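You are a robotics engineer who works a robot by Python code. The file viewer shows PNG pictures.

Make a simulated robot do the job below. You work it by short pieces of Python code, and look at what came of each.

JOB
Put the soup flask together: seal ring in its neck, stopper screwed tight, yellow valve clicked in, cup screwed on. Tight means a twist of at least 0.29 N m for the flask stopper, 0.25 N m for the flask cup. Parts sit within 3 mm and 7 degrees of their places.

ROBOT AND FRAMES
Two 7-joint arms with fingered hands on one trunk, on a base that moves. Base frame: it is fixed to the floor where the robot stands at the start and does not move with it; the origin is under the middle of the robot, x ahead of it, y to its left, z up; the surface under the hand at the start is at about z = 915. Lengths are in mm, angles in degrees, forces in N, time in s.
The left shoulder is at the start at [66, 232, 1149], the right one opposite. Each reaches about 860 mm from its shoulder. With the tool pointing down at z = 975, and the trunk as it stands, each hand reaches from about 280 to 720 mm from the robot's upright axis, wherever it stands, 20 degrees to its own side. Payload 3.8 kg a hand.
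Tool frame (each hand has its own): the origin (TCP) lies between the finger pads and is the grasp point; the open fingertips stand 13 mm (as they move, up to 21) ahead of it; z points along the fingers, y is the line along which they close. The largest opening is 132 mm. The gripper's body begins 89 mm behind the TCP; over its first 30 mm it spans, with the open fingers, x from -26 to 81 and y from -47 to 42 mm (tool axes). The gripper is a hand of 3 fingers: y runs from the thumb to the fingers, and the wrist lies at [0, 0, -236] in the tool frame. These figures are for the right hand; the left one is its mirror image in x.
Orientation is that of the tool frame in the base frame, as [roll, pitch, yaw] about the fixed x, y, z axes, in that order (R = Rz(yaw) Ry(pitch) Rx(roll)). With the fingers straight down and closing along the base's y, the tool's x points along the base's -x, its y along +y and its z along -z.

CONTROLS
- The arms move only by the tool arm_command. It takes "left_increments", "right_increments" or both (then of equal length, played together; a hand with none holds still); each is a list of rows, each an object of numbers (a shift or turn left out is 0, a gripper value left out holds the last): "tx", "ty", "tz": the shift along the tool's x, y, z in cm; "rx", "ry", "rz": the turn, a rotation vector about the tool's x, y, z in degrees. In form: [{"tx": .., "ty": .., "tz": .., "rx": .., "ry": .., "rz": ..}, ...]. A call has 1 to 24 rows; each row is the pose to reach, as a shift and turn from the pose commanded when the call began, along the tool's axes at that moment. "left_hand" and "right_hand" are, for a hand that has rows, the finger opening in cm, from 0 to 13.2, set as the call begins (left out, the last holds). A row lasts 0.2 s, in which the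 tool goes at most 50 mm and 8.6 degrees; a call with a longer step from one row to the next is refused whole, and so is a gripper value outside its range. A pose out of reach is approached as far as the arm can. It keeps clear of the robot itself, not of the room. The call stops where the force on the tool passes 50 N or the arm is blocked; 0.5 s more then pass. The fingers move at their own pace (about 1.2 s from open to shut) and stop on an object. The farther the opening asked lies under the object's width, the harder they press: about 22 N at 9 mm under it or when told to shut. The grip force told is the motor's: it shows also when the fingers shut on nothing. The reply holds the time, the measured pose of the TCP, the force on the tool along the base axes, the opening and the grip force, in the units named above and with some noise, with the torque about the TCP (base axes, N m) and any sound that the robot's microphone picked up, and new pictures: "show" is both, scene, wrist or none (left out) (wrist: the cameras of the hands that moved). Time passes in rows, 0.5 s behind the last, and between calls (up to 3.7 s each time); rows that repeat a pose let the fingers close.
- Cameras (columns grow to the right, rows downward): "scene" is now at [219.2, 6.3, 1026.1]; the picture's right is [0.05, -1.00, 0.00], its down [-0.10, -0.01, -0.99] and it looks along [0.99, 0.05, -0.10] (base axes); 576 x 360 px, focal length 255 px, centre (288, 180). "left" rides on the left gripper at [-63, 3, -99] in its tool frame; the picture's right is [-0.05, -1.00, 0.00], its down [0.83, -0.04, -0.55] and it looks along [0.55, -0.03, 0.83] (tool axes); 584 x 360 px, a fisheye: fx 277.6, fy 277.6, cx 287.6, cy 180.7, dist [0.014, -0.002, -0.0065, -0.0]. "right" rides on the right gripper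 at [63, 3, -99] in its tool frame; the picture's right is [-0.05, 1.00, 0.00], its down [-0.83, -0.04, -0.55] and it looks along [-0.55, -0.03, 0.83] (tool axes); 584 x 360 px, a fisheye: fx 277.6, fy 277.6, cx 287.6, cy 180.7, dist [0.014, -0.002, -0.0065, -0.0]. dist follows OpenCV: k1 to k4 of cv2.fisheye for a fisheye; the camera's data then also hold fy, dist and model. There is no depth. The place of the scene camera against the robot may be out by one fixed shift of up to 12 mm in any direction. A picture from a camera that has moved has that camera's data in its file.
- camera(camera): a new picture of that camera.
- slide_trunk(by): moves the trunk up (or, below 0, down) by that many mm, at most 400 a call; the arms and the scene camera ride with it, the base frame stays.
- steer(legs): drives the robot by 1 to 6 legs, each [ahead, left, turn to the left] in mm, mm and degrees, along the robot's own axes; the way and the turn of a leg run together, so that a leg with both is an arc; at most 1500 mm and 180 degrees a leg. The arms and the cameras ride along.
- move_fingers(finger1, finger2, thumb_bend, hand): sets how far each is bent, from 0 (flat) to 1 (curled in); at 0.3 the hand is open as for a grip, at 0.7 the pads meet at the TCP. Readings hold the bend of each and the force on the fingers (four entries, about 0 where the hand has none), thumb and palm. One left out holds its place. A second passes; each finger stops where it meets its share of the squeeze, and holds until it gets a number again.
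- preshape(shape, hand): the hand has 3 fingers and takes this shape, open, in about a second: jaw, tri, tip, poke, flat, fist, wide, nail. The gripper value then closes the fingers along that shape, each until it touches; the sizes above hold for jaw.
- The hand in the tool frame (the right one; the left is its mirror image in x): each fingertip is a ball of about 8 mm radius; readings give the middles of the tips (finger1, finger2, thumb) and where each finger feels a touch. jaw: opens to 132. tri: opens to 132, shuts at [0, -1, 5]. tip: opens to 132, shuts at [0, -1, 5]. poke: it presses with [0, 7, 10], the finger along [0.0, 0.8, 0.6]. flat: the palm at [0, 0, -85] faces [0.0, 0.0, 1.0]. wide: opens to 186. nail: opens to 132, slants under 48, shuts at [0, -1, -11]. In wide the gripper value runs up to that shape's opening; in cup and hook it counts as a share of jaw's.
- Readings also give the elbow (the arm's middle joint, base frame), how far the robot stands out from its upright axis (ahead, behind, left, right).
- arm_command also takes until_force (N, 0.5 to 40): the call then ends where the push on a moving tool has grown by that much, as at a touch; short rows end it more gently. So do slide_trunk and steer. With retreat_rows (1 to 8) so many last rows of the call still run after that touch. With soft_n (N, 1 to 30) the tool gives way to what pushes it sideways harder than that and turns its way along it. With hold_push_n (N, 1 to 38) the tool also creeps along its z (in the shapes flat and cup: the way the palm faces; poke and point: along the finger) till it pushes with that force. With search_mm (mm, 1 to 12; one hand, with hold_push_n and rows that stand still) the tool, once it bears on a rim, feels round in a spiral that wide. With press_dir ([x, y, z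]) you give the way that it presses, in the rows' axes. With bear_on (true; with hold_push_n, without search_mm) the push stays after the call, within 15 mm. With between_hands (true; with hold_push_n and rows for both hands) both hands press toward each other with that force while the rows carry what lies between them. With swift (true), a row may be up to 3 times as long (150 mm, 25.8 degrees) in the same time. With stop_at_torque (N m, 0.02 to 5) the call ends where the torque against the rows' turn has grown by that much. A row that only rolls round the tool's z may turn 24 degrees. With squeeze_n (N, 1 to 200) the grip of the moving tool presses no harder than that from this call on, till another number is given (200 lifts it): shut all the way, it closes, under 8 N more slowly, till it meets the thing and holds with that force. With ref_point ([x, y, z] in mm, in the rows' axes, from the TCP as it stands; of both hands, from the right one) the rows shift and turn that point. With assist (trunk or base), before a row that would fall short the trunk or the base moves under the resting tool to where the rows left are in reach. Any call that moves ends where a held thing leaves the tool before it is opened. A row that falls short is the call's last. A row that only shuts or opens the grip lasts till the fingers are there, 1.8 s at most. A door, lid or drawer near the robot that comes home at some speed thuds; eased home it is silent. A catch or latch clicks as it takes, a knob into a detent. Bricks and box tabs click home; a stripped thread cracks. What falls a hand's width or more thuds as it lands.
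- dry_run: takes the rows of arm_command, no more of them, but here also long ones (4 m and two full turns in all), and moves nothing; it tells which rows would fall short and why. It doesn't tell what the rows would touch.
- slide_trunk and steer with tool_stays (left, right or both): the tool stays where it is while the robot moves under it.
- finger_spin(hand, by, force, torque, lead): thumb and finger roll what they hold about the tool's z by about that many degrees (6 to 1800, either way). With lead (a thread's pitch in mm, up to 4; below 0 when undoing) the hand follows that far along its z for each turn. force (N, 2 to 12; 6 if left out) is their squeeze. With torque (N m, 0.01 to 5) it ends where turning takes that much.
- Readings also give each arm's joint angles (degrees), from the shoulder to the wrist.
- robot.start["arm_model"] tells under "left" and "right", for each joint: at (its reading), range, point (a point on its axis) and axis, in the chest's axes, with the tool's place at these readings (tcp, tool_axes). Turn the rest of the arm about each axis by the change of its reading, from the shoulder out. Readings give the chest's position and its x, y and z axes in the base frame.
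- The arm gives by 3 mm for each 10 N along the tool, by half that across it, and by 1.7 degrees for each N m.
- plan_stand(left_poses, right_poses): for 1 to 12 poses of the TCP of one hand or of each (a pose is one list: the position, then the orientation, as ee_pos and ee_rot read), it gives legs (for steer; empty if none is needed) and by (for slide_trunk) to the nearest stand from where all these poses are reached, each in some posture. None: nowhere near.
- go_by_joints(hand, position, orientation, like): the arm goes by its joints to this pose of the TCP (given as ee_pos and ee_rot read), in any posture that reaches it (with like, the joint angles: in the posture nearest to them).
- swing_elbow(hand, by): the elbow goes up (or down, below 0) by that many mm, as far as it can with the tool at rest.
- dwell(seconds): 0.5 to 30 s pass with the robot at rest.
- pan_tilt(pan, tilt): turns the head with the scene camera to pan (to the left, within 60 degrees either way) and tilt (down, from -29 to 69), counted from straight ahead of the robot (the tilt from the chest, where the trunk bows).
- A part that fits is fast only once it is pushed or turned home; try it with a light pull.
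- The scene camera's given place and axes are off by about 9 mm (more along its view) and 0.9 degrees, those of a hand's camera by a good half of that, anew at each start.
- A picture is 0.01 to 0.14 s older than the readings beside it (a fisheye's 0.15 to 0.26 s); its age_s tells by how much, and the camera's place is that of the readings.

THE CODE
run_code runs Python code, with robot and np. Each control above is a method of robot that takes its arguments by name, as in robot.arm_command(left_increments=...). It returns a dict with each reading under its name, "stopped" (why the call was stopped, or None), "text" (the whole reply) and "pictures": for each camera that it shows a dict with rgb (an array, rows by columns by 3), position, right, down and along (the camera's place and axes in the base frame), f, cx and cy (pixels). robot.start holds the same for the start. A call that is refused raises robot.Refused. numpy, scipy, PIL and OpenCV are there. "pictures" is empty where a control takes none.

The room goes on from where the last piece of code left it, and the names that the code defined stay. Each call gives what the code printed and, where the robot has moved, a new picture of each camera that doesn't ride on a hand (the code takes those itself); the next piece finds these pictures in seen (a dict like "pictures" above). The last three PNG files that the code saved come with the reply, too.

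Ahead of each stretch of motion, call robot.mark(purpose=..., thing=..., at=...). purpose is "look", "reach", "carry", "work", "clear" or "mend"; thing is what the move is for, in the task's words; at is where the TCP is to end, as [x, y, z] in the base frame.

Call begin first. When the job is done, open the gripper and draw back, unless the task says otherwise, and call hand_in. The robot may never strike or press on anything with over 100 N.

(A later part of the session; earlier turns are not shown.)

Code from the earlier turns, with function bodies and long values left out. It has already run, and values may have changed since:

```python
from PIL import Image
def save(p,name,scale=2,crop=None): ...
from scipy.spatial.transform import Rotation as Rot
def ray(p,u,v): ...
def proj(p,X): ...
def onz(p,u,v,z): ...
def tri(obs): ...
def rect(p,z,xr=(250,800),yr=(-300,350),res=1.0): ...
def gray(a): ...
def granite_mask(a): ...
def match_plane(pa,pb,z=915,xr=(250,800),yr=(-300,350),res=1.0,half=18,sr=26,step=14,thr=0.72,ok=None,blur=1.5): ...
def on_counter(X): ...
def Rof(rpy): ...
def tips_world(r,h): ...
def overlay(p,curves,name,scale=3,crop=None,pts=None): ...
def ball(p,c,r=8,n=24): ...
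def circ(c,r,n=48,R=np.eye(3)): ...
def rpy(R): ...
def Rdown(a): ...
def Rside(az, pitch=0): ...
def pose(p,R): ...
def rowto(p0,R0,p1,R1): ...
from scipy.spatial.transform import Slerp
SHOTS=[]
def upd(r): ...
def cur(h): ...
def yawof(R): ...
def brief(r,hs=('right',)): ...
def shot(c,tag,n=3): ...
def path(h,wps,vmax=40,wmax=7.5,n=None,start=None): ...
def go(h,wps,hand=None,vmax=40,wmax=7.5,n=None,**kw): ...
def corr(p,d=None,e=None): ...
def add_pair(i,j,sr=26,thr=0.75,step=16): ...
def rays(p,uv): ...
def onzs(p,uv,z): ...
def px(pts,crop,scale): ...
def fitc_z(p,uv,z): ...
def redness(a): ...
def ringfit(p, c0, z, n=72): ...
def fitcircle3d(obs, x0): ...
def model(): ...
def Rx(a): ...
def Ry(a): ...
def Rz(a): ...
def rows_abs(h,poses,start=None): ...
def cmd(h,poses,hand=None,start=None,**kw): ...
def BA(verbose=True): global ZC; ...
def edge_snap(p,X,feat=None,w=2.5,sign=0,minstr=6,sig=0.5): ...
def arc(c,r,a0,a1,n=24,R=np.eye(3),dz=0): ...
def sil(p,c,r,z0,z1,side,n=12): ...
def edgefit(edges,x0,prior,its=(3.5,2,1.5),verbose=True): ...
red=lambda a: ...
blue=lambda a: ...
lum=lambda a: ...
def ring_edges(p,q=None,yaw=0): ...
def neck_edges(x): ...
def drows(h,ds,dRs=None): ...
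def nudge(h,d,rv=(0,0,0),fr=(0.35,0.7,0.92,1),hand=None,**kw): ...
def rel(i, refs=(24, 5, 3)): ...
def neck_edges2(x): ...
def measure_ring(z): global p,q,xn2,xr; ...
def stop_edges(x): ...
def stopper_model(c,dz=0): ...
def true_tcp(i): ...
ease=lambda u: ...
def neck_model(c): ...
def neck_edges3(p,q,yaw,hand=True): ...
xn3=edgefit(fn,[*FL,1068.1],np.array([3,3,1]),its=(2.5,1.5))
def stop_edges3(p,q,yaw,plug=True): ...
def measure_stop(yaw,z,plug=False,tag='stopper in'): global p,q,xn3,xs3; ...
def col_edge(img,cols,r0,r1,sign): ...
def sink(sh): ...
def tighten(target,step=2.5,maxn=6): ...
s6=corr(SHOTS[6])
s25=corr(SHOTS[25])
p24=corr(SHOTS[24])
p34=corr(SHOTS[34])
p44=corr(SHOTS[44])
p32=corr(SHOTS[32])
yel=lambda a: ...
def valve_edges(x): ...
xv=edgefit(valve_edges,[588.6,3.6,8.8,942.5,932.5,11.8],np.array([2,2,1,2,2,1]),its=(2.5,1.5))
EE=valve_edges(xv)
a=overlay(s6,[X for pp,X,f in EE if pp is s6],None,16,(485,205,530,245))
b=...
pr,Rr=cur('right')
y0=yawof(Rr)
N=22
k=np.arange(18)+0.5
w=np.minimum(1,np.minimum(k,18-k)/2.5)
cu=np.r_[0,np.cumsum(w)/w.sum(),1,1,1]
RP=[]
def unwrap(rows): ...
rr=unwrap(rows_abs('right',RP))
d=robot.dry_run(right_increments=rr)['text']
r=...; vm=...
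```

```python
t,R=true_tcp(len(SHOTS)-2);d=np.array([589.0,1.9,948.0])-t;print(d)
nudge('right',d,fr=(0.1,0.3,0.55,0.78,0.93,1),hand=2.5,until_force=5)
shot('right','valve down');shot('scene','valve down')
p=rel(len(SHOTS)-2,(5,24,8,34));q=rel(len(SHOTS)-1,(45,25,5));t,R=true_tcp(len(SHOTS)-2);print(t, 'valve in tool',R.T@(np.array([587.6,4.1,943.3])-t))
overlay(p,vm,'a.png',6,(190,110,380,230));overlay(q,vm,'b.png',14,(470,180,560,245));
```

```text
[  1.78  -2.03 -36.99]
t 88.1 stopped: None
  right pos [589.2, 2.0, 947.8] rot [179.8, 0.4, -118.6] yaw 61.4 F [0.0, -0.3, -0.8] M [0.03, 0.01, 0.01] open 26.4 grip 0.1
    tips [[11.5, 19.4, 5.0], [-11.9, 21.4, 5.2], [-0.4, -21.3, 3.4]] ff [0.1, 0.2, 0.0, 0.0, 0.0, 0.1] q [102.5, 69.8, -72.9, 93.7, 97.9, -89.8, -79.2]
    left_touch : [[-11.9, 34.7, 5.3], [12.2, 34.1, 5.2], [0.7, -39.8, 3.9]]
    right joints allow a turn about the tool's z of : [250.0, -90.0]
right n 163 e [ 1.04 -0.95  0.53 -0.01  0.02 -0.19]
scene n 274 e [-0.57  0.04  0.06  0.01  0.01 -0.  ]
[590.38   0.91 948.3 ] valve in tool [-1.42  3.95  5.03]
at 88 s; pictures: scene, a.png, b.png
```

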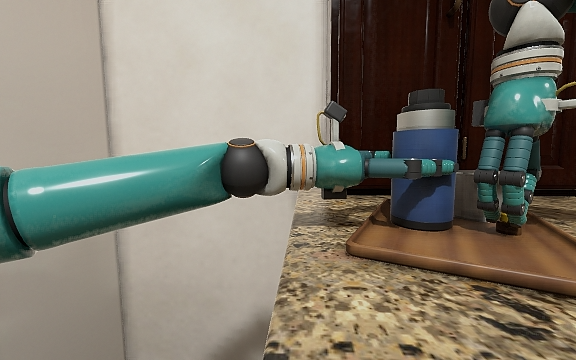

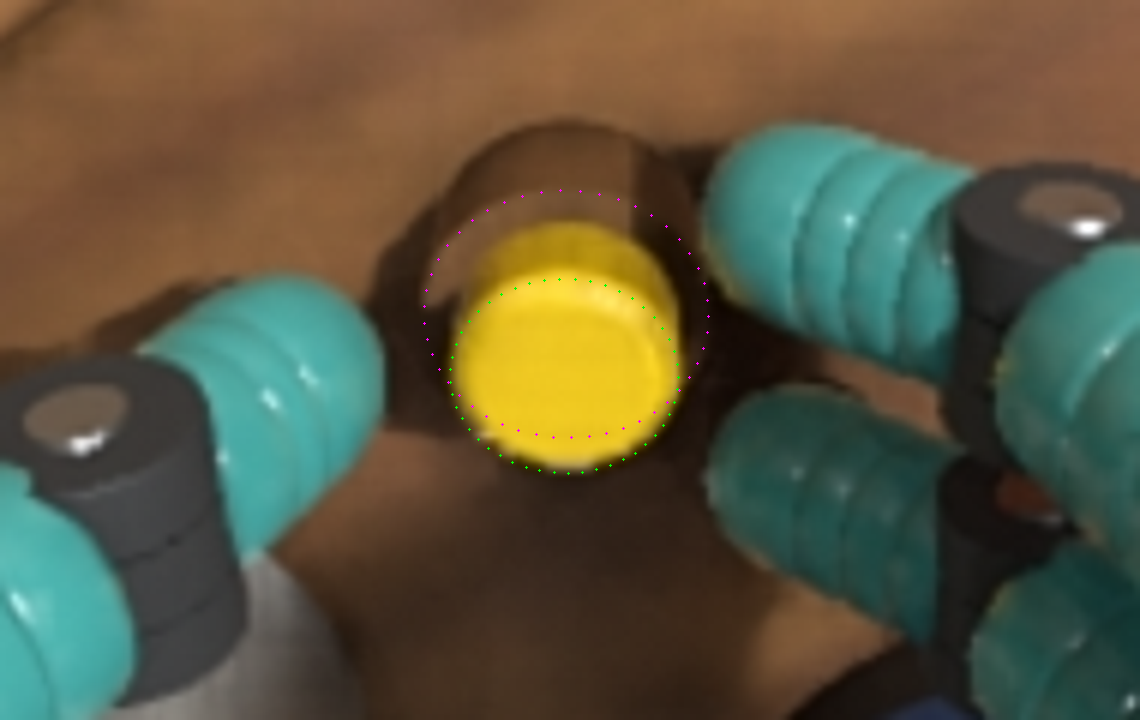

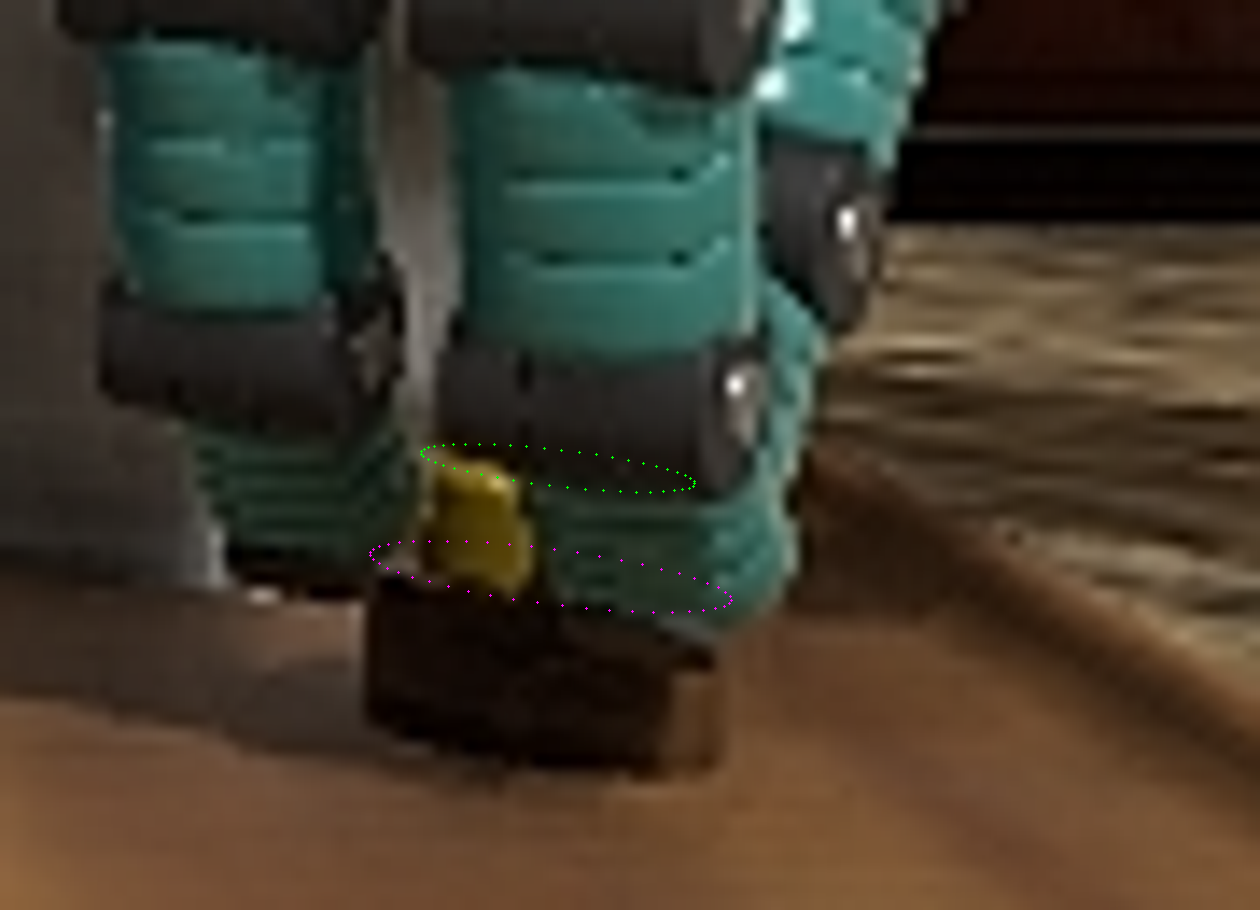

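```python
r=upd(robot.arm_command(right_increments=[dict(ty=0.1,tx=-0.03)]*6,right_hand=0,squeeze_n=8));brief(r)
shot('right','valve shut');shot('scene','valve shut')
p=rel(len(SHOTS)-2,(5,24,8,34));q=rel(len(SHOTS)-1,(45,25,5));t,R=true_tcp(len(SHOTS)-2);print(t, 'valve in tool',R.T@(np.array([587.6,4.1,943.3])-t))
overlay(p,vm,'a.png',6,(190,110,380,230));overlay(q,vm,'b.png',14,(470,180,560,245));
```

```text
t 89.7 stopped: None
  right pos [589.3, 3.3, 948.5] rot [179.8, 0.4, -118.6] yaw 61.4 F [0.7, 0.0, 0.1] M [0.01, -0.03, -0.03] open 10.0 grip 6.0
    tips [[11.3, 12.3, 5.2], [-12.8, 12.6, 5.7], [-0.1, -13.4, 3.7]] ff [2.7, 1.9, 0.0, 0.0, 5.3, 0.1] q [102.5, 69.7, -72.9, 93.7, 97.8, -89.8, -79.1]
    left_mean force : [0.5, 0.05, -0.03]
    left_touch : [[-11.6, 35.0, 5.1], [12.1, 35.2, 4.7], [0.1, -40.5, 3.7]]
    right_mean force : [0.23, 0.1, 0.02]
    right_touch : [[6.5, 8.4, 4.9], [-6.7, 7.9, 5.3], [-0.1, -6.7, 3.8]]
    right joints allow a turn about the tool's z of : [250.0, -90.0]
right n 162 e [-0.05 -0.08  0.48 -0.04  0.04 -0.13]
scene n 271 e [-0.66  0.05  0.07  0.01  0.02 -0.01]
[589.3    3.09 948.92] valve in tool [-0.04  1.96  5.63]
at 90 s; pictures: scene, a.png, b.png
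```

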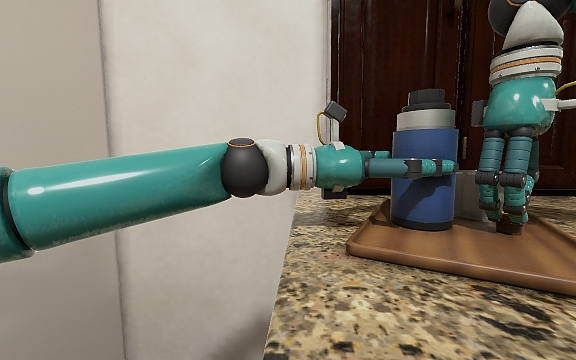

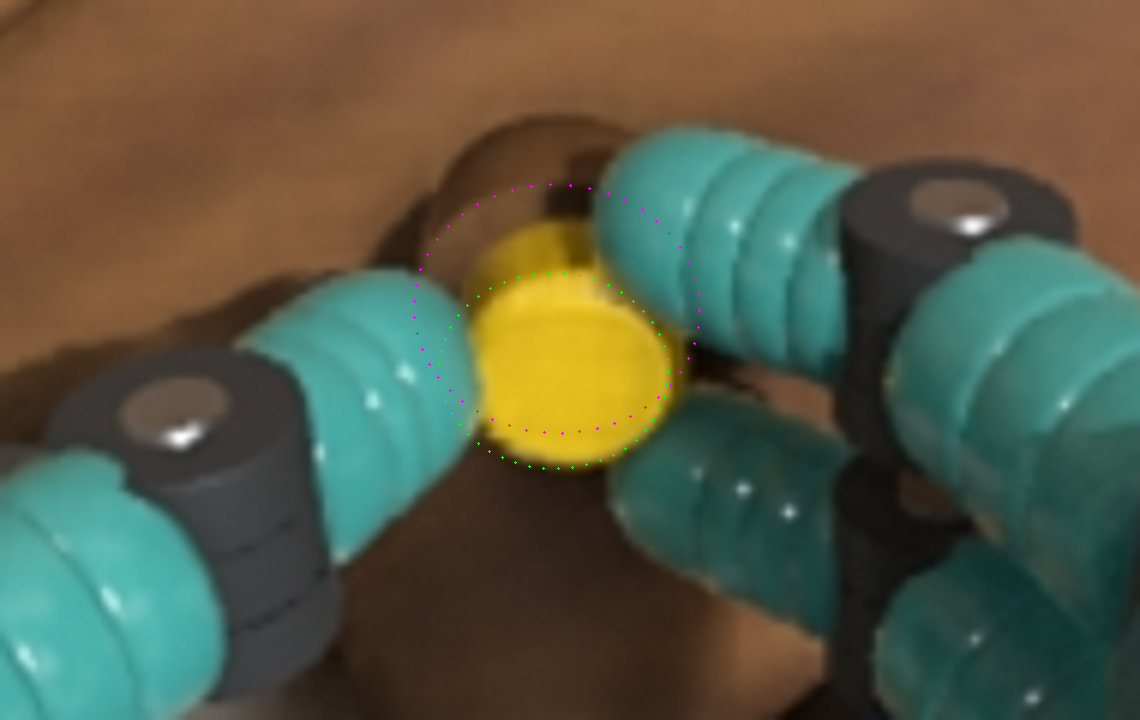

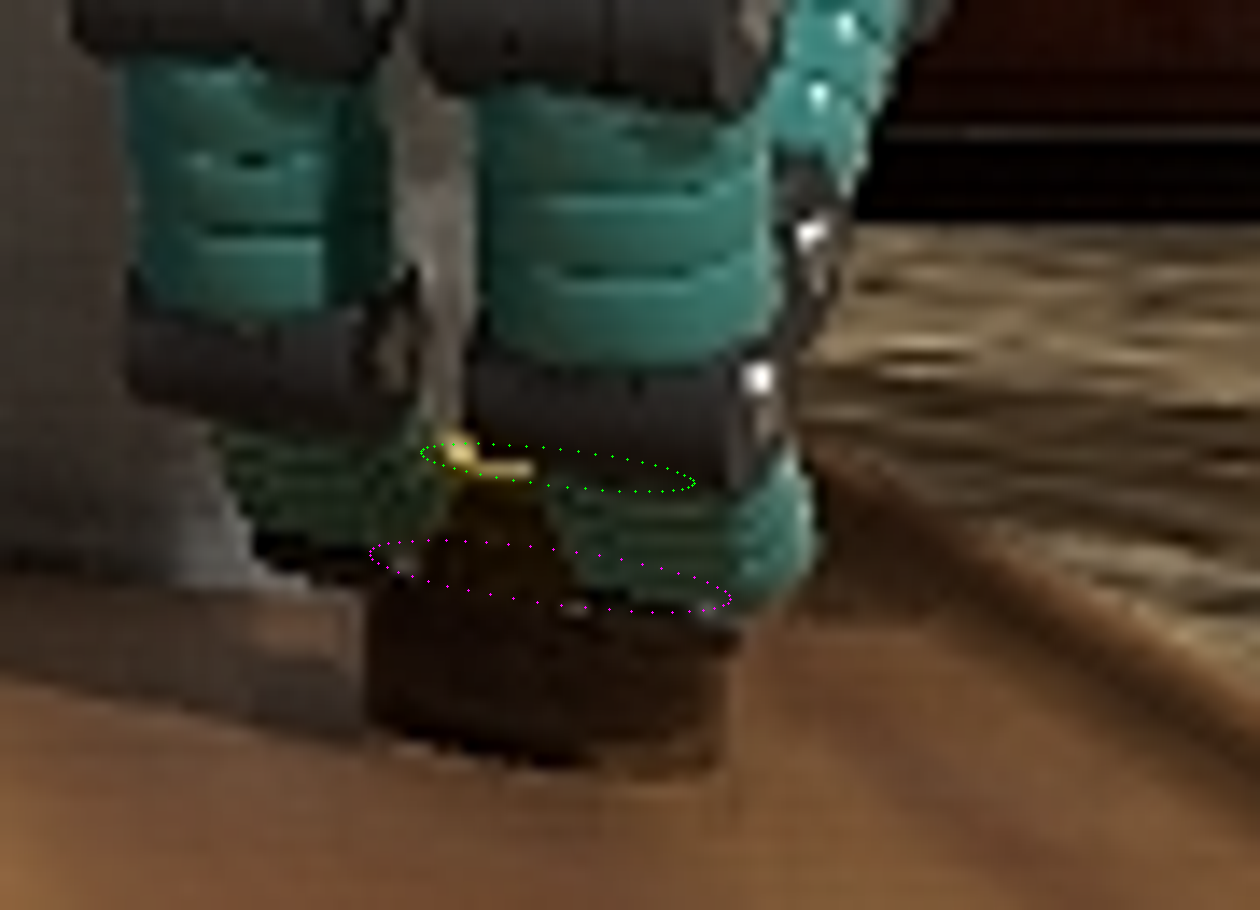

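```python
robot.mark(purpose='carry',thing='yellow valve',at=[584,99,1110])
pr,Rr=cur('right');N=17;RP=[]
zs=[3,9,17,30,52,80,110,140,165,183,191,193,193,193,191,188,186]
for i in range(N):
    n=i+1
    xy=pr[:2]+(np.array([584.8,99.3])-pr[:2])*ease((n-8.5)/7.5)
    RP.append((np.r_[xy,pr[2]+zs[i]],Slerp([0,1],Rot.from_matrix([Rr,Rdown(90)]))(float(ease((n-6)/9))).as_matrix()))
r=upd(robot.arm_command(right_increments=rows_abs('right',RP)));brief(r)
shot('right','valve over');shot('scene','valve over')
p=rel(len(SHOTS)-2,(44,24,5));q=rel(len(SHOTS)-1,(45,25,5));t,R=true_tcp(len(SHOTS)-2);print(t)
save(p,'a.png',6,(190,70,380,230));save(q,'b.png',14,(385,45,470,120))
```

```text
t 93.6 stopped: None
  right pos [583.8, 99.2, 1132.9] rot [-179.8, 0.1, -90.4] yaw 89.6 F [0.4, 0.2, 0.3] M [0.02, 0.0, 0.01] open 9.7 grip 8.2
    tips [[11.3, 12.3, 5.2], [-11.9, 12.4, 4.9], [-0.1, -13.4, 3.7]] ff [3.9, 3.2, 0.1, 0.0, 6.6, 0.0] q [127.1, 51.7, -77.5, 65.1, 107.7, -106.1, -110.7]
    left_touch : [[-11.9, 34.0, 5.5], [11.5, 33.9, 5.1], [0.5, -39.5, 3.4]]
    right_touch : [[7.4, 7.7, 5.1], [-7.2, 8.1, 4.2], [-0.4, -6.8, 4.3]]
    right joints allow a turn about the tool's z of : [300.0, -60.0]
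right n 92 e [ 0.06  0.22  0.12 -0.11 -0.09 -0.05]
scene n 286 e [-0.43  0.38  0.05 -0.03  0.02 -0.08]
[ 584.07   99.23 1132.91]
at 94 s; pictures: scene, a.png, b.png
```

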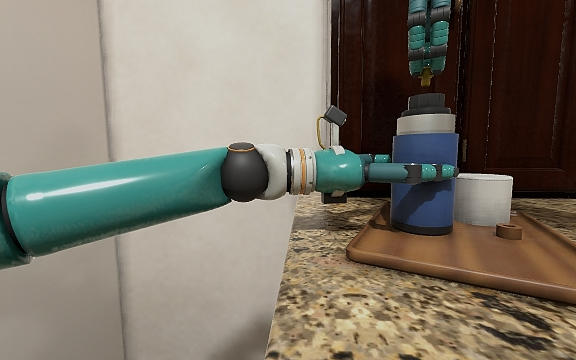

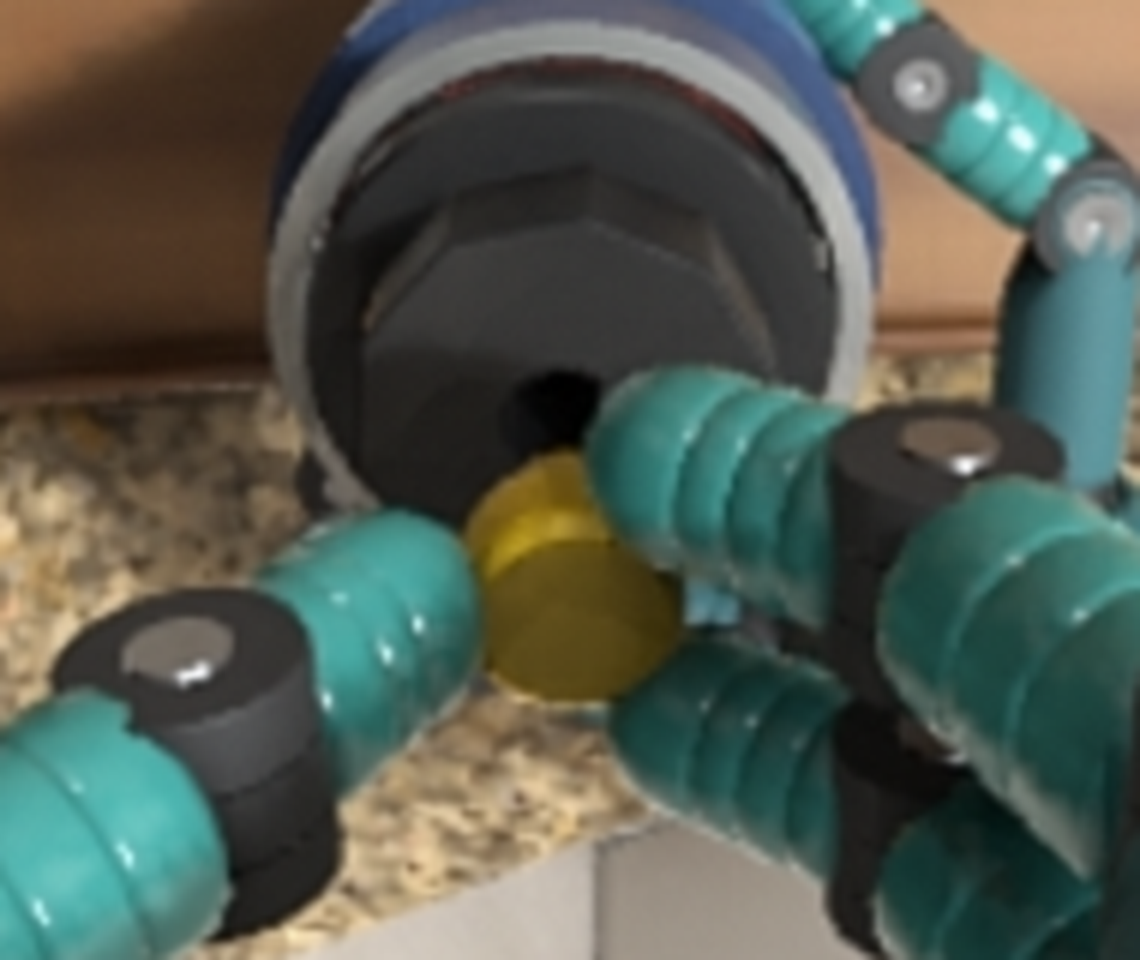

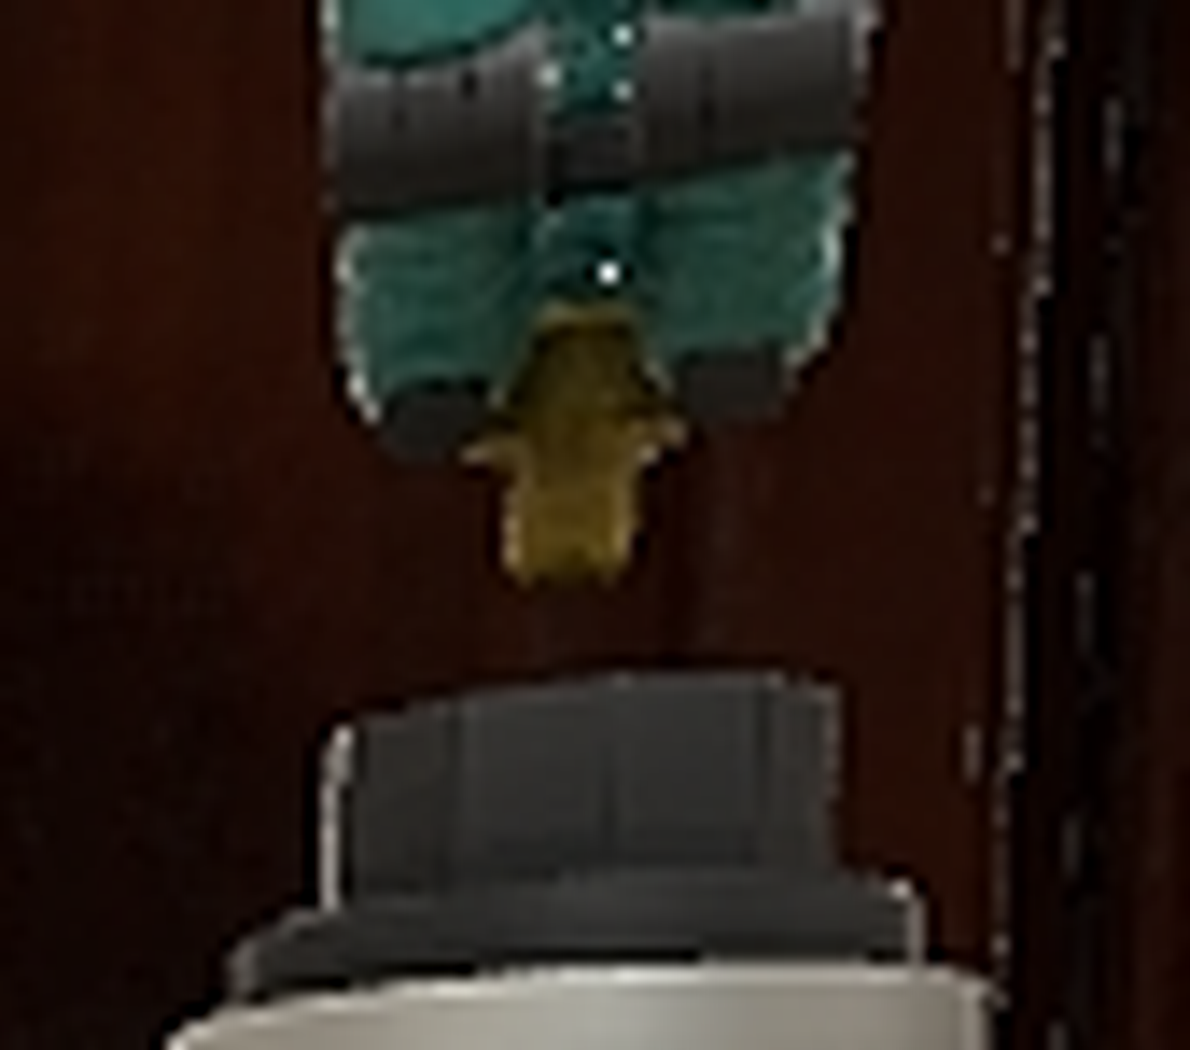

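```python
def measure_valve(yaw,ztop,stem=True):
    global xn3,xh,xv2
    fn=neck_edges3(p,q,yaw);xn3=edgefit(fn,xn3,np.array([3,3,1]),its=(2.5,1.5))
    def fh(x):
        c=np.array(x[:3]);return [(p,arc(c,5.5,yaw+100,yaw+215,12),lum),(p,arc(c,28,yaw+130,yaw+230,dz=-18.6),lum),(q,sil(q,c,28,c[2]-25,c[2]-20,1,5),lum),(q,sil(q,c,28,c[2]-25,c[2]-20,-1,5),lum)]
    xh=edgefit(fh,xn3+(0,0,26.5),np.array([1,1,.5]),its=(2,1.5),)
    def fv(x):
        c=np.array(x[:3]);E=[(p,arc(c,8.9,yaw-35,yaw+45,10,dz=-0.7),yel),(p,arc(c,8.9,yaw+165,yaw+250,10,dz=-9.6),yel)]
        if stem:E+=[(q,sil(q,c,x[3],c[2]-19,c[2]-13,1,6),yel),(q,sil(q,c,x[3],c[2]-19,c[2]-13,-1,6),yel),(q,arc(c,x[3]-0.5,-50,50,6,dz=-x[4]),yel),(q,arc(c,8.9,-70,-50,3,dz=-9.6),yel),(q,arc(c,8.9,50,70,3,dz=-9.6),yel),(q,arc(c,8.9,165,195,4,dz=-0.7),yel)]
        return E
    h=onz(p,*px((573,612),(190,70),6),ztop)
    xv2=edgefit(fv,[*h,5,22],np.array([2,2,2,1,2]),its=(2.5,1.5))
    print('valve top - hole',xv2[:3]-xh)
    EE=fn(xn3)+fh(xh)+fv(xv2)
    overlay(p,[X for pp,X,f in EE if pp is p]+[circ(xh,5.5,24)],'a.png',6,(190,70,380,230));overlay(q,[X for pp,X,f in EE if pp is q],'b.png',14,(385,55,470,130));
measure_valve(90,1127.5)
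```

```text
x [ 581.93   99.63 1067.83] +- [0.09 0.06 0.09]
[(12, 0.38), (12, 0.12), (24, -0.0), (12, 0.47), (21, -0.13), (24, -0.15)]
x [ 581.45   99.3  1095.18] +- [0.13 0.12 0.37]
[(9, -0.29), (10, 0.15), (5, -0.66), (5, 0.41)]
x [ 580.12  100.49 1129.39    5.32   20.8 ] +- [0.11 0.09 0.15 0.13 0.26]
[(9, -0.01), (7, -0.12), (6, 0.01), (6, 0.08), (6, 0.03), (3, -0.55), (3, -0.1), (4, -0.47)]
valve top - hole [-1.33  1.19 34.21]
at 94 s; pictures: a.png, b.png
```

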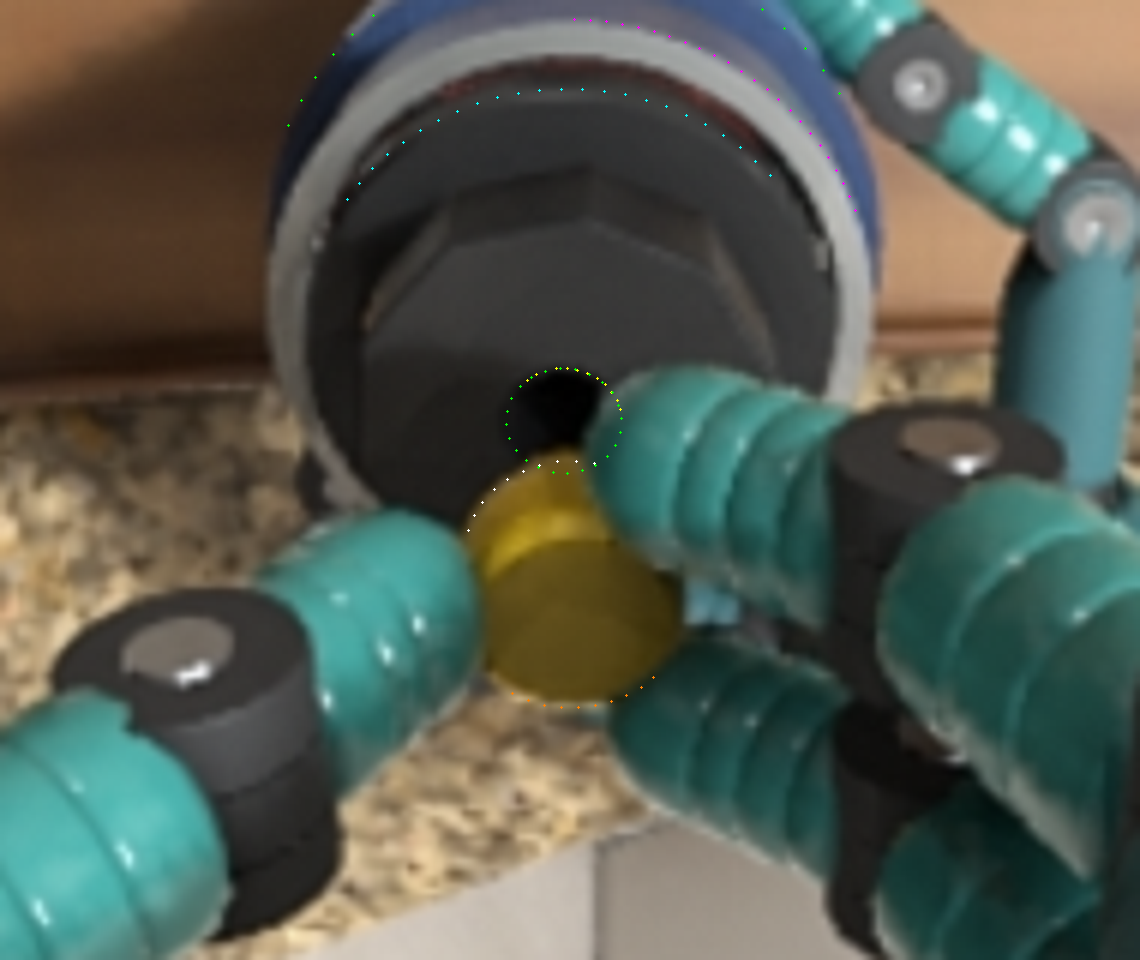

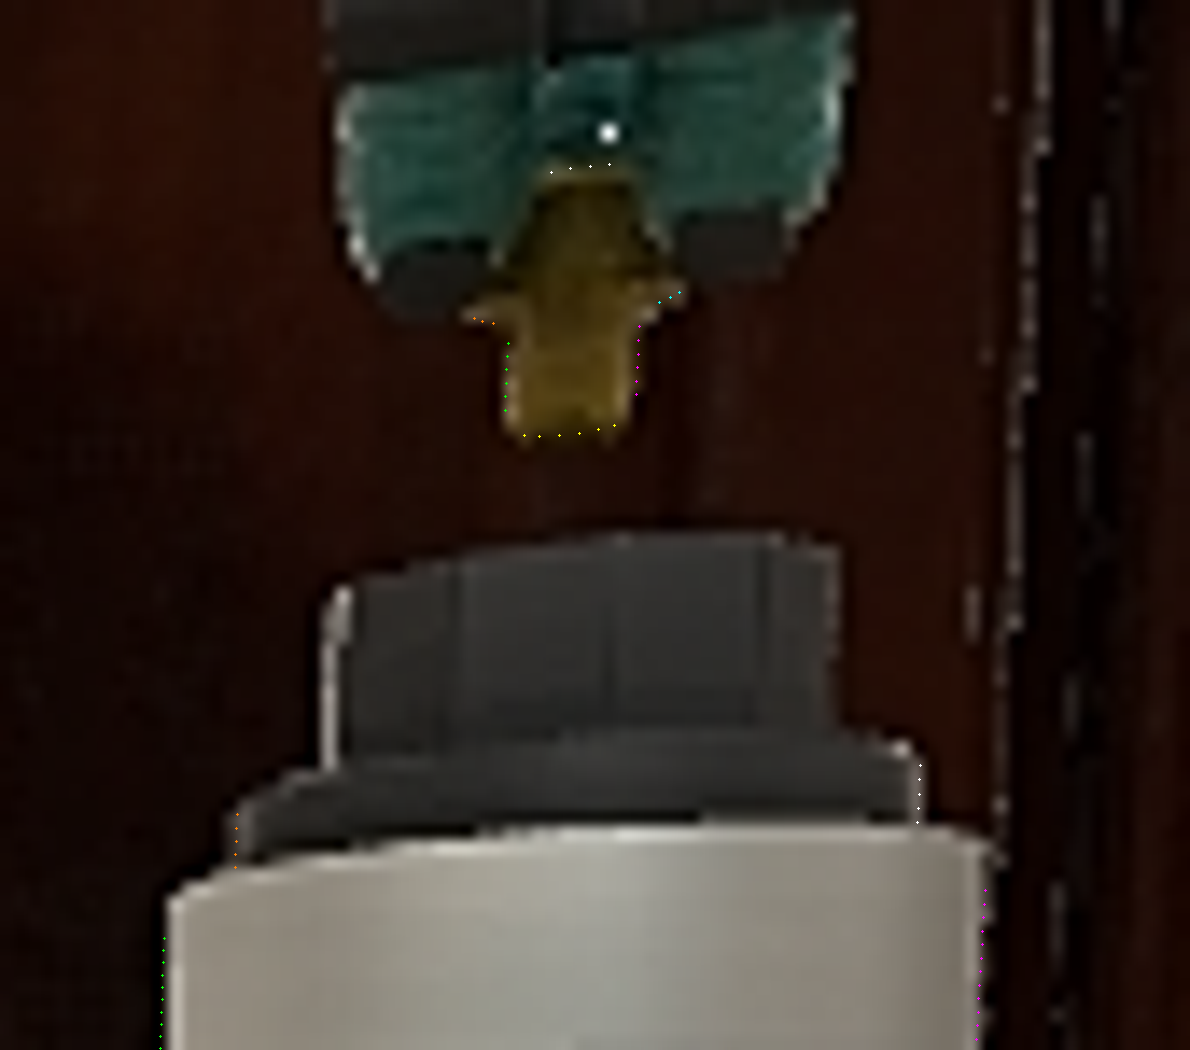

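```python
nudge('right',(1.4,-1.0,-10.5))
shot('right','valve over2');shot('scene','valve over2')
p=rel(len(SHOTS)-2,(44,24,5));q=rel(len(SHOTS)-1,(45,25,5));t,R=true_tcp(len(SHOTS)-2);print(t)
fn=neck_edges3(p,q,90);xn3=edgefit(fn,xn3,np.array([3,3,1]),its=(2.5,1.5))
def fv(x):
    c=np.array(x[:3]);yaw=90
    return [(p,arc(c,8.9,yaw-35,yaw+45,10,dz=-0.7),yel),(p,arc(c,8.9,yaw+165,yaw+250,10,dz=-9.6),yel),(q,sil(q,c,5.3,c[2]-17.5,c[2]-13,1,6),yel),(q,sil(q,c,5.3,c[2]-17.5,c[2]-13,-1,6),yel),(q,arc(c,8.9,-70,-50,3,dz=-9.6),yel),(q,arc(c,8.9,50,70,3,dz=-9.6),yel),(q,arc(c,8.9,165,195,4,dz=-0.7),yel)]
xv3=edgefit(fv,onz(p,*px((573,612),(190,70),6),t[2]-4),np.array([2,2,2]),its=(2.5,1.5));print('valve - neck',xv3-xn3)
EE=fn(xn3)+fv(xv3)
overlay(p,[X for pp,X,f in EE if pp is p]+[circ(xn3+(0,0,27),5.5,24)],'a.png',6,(190,70,380,230));overlay(q,[X for pp,X,f in EE if pp is q],'b.png',14,(385,55,470,130));
```

```text
t 94.7 stopped: None
  right pos [585.2, 97.8, 1122.8] rot [-179.8, 0.1, -90.4] yaw 89.6 F [-0.2, 0.2, 0.3] M [-0.01, 0.05, -0.03] open 9.7 grip 7.9
    tips [[11.3, 12.3, 5.2], [-11.9, 12.4, 4.9], [-0.1, -13.4, 3.7]] ff [3.9, 3.2, 0.0, 0.1, 6.6, 0.1] q [125.9, 52.2, -77.5, 66.2, 107.3, -105.1, -110.5]
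    left_touch : [[-11.8, 33.4, 5.4], [12.4, 35.1, 5.0], [-1.1, -39.9, 4.6]]
    right_touch : [[7.5, 7.8, 4.3], [-7.2, 7.9, 4.0], [-0.2, -6.3, 4.0]]
    right joints allow a turn about the tool's z of : [300.0, -60.0]
right n 90 e [ 0.43  1.42  0.74  0.02 -0.06  0.05]
scene n 286 e [-0.7   0.3   0.21 -0.03  0.03 -0.08]
[ 585.68   99.26 1123.57]
x [ 581.91   99.63 1067.93] +- [0.08 0.05 0.09]
[(12, 0.41), (12, 0.12), (24, 0.0), (12, 0.52), (22, -0.08), (24, -0.17)]
x [ 581.26   99.64 1118.83] +- [0.17 0.11 0.21]
[(7, 0.73), (9, -0.15), (6, 0.48), (6, -0.02), None, (1, -0.3), (3, 0.19)]
valve - neck [-0.66  0.01 50.9 ]
at 95 s; pictures: scene, a.png, b.png
```

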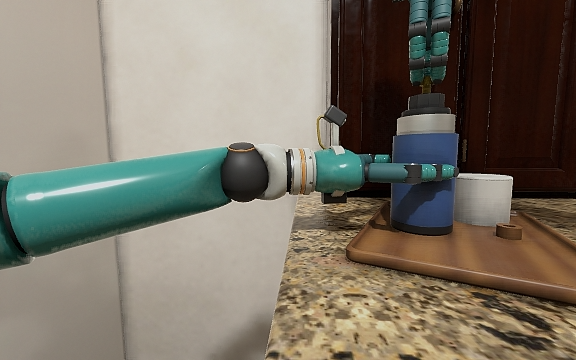

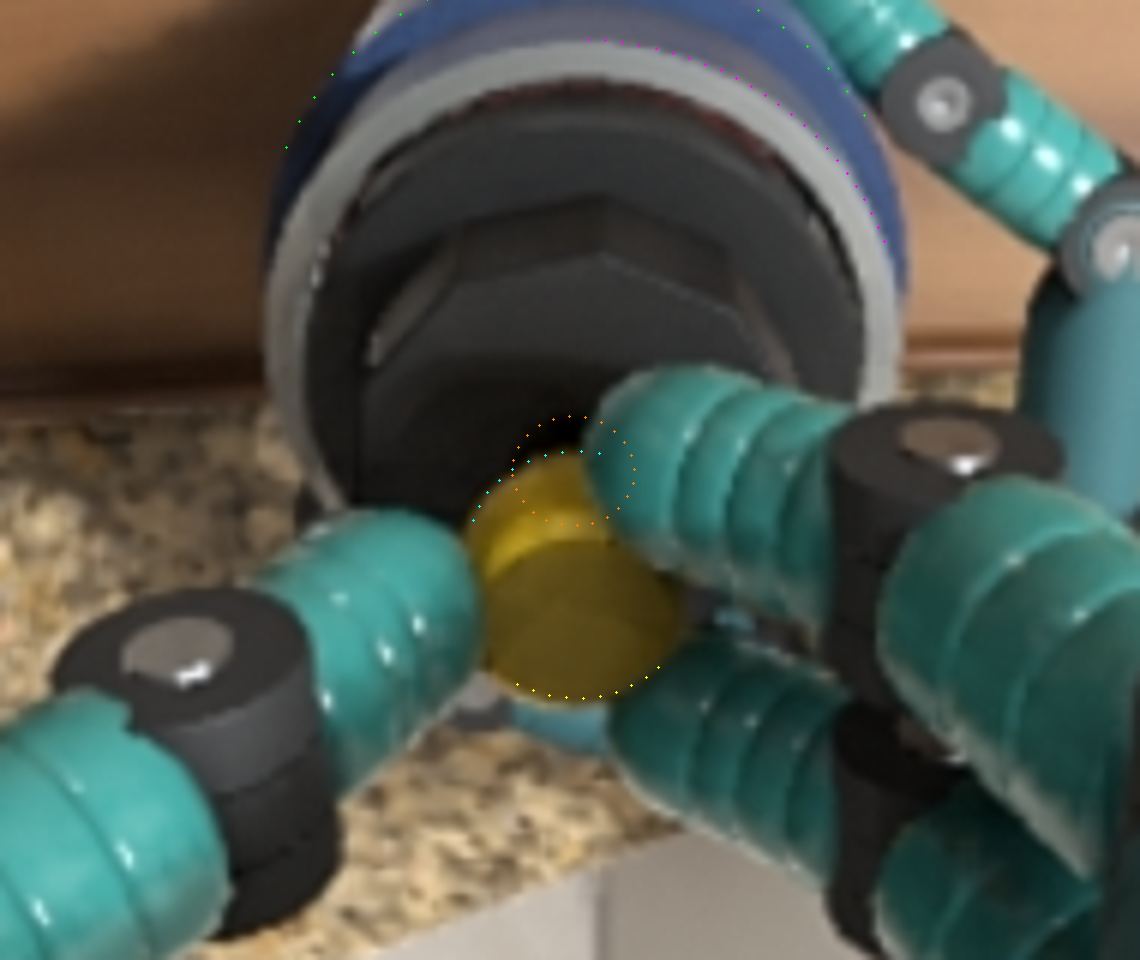

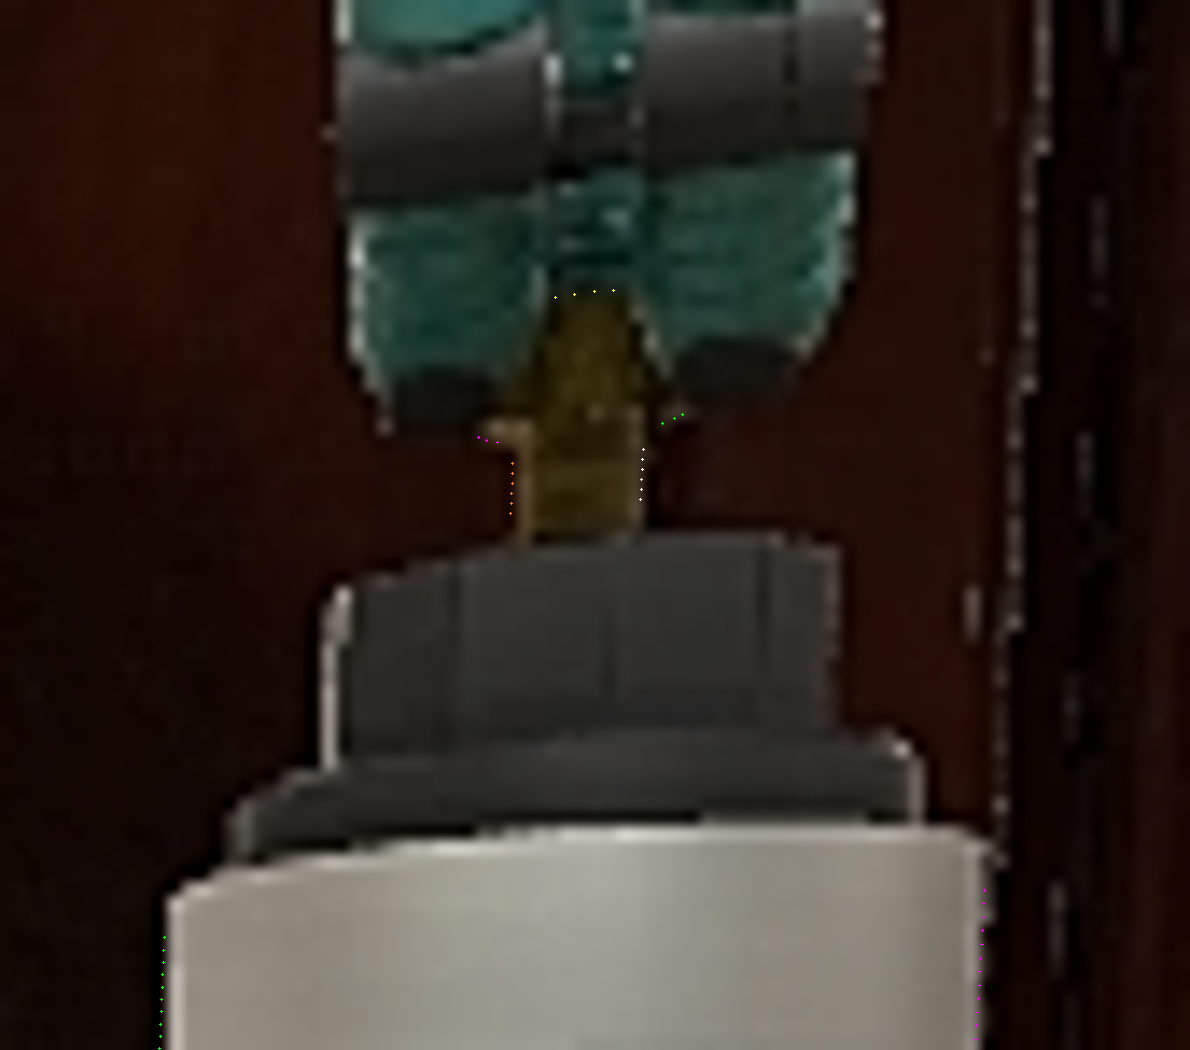

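```python
ds=[(0.2,0,-z) for z in np.arange(1.2,17,1.2)]
r=upd(robot.arm_command(right_increments=drows('right',ds),until_force=4));brief(r)
shot('right','valve in');shot('scene','valve in')
p=rel(len(SHOTS)-2,(44,24,5));q=rel(len(SHOTS)-1,(45,25,5));t,R=true_tcp(len(SHOTS)-2);print(t)
save(p,'a.png',6,(190,70,380,230));save(q,'b.png',14,(385,55,470,130))
```

```text
t 97.4 stopped: stopped in row 11 (right hand): the force on the tool changed by as much as was asked; the commanded pose now lies on the row's line, as far along as the tool got
  right pos [584.3, 98.3, 1113.2] rot [-179.8, 0.1, -90.4] yaw 89.6 F [-0.7, -0.1, 0.9] M [0.02, 0.01, -0.01] open 10.5 grip 7.9
    tips [[12.0, 11.1, 5.3], [-11.9, 12.4, 4.9], [-0.1, -13.4, 3.7]] ff [4.8, 4.0, 0.0, 0.1, 6.7, 0.1] q [125.7, 52.7, -78.8, 67.6, 107.9, -103.6, -110.1]
    left_touch : [[-11.7, 34.9, 5.0], [11.6, 34.5, 5.1], [-0.5, -40.2, 3.7]]
    right_touch : [[6.8, 8.0, 5.6], [-7.4, 7.6, 5.1], [-0.6, -7.3, 3.5]]
    right joints allow a turn about the tool's z of : [290.0, -60.0]
    stopped in row 11 (right hand) : the force on the tool changed by as much as was asked; the commanded pose now lies on the row's line, as far along as the tool got
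right n 90 e [ 0.85 -0.58 -0.45 -0.05  0.01 -0.15]
scene n 295 e [-0.63  0.32  0.17 -0.02  0.04 -0.08]
[ 585.3    97.62 1112.69]
at 97 s; pictures: scene, a.png, b.png
```

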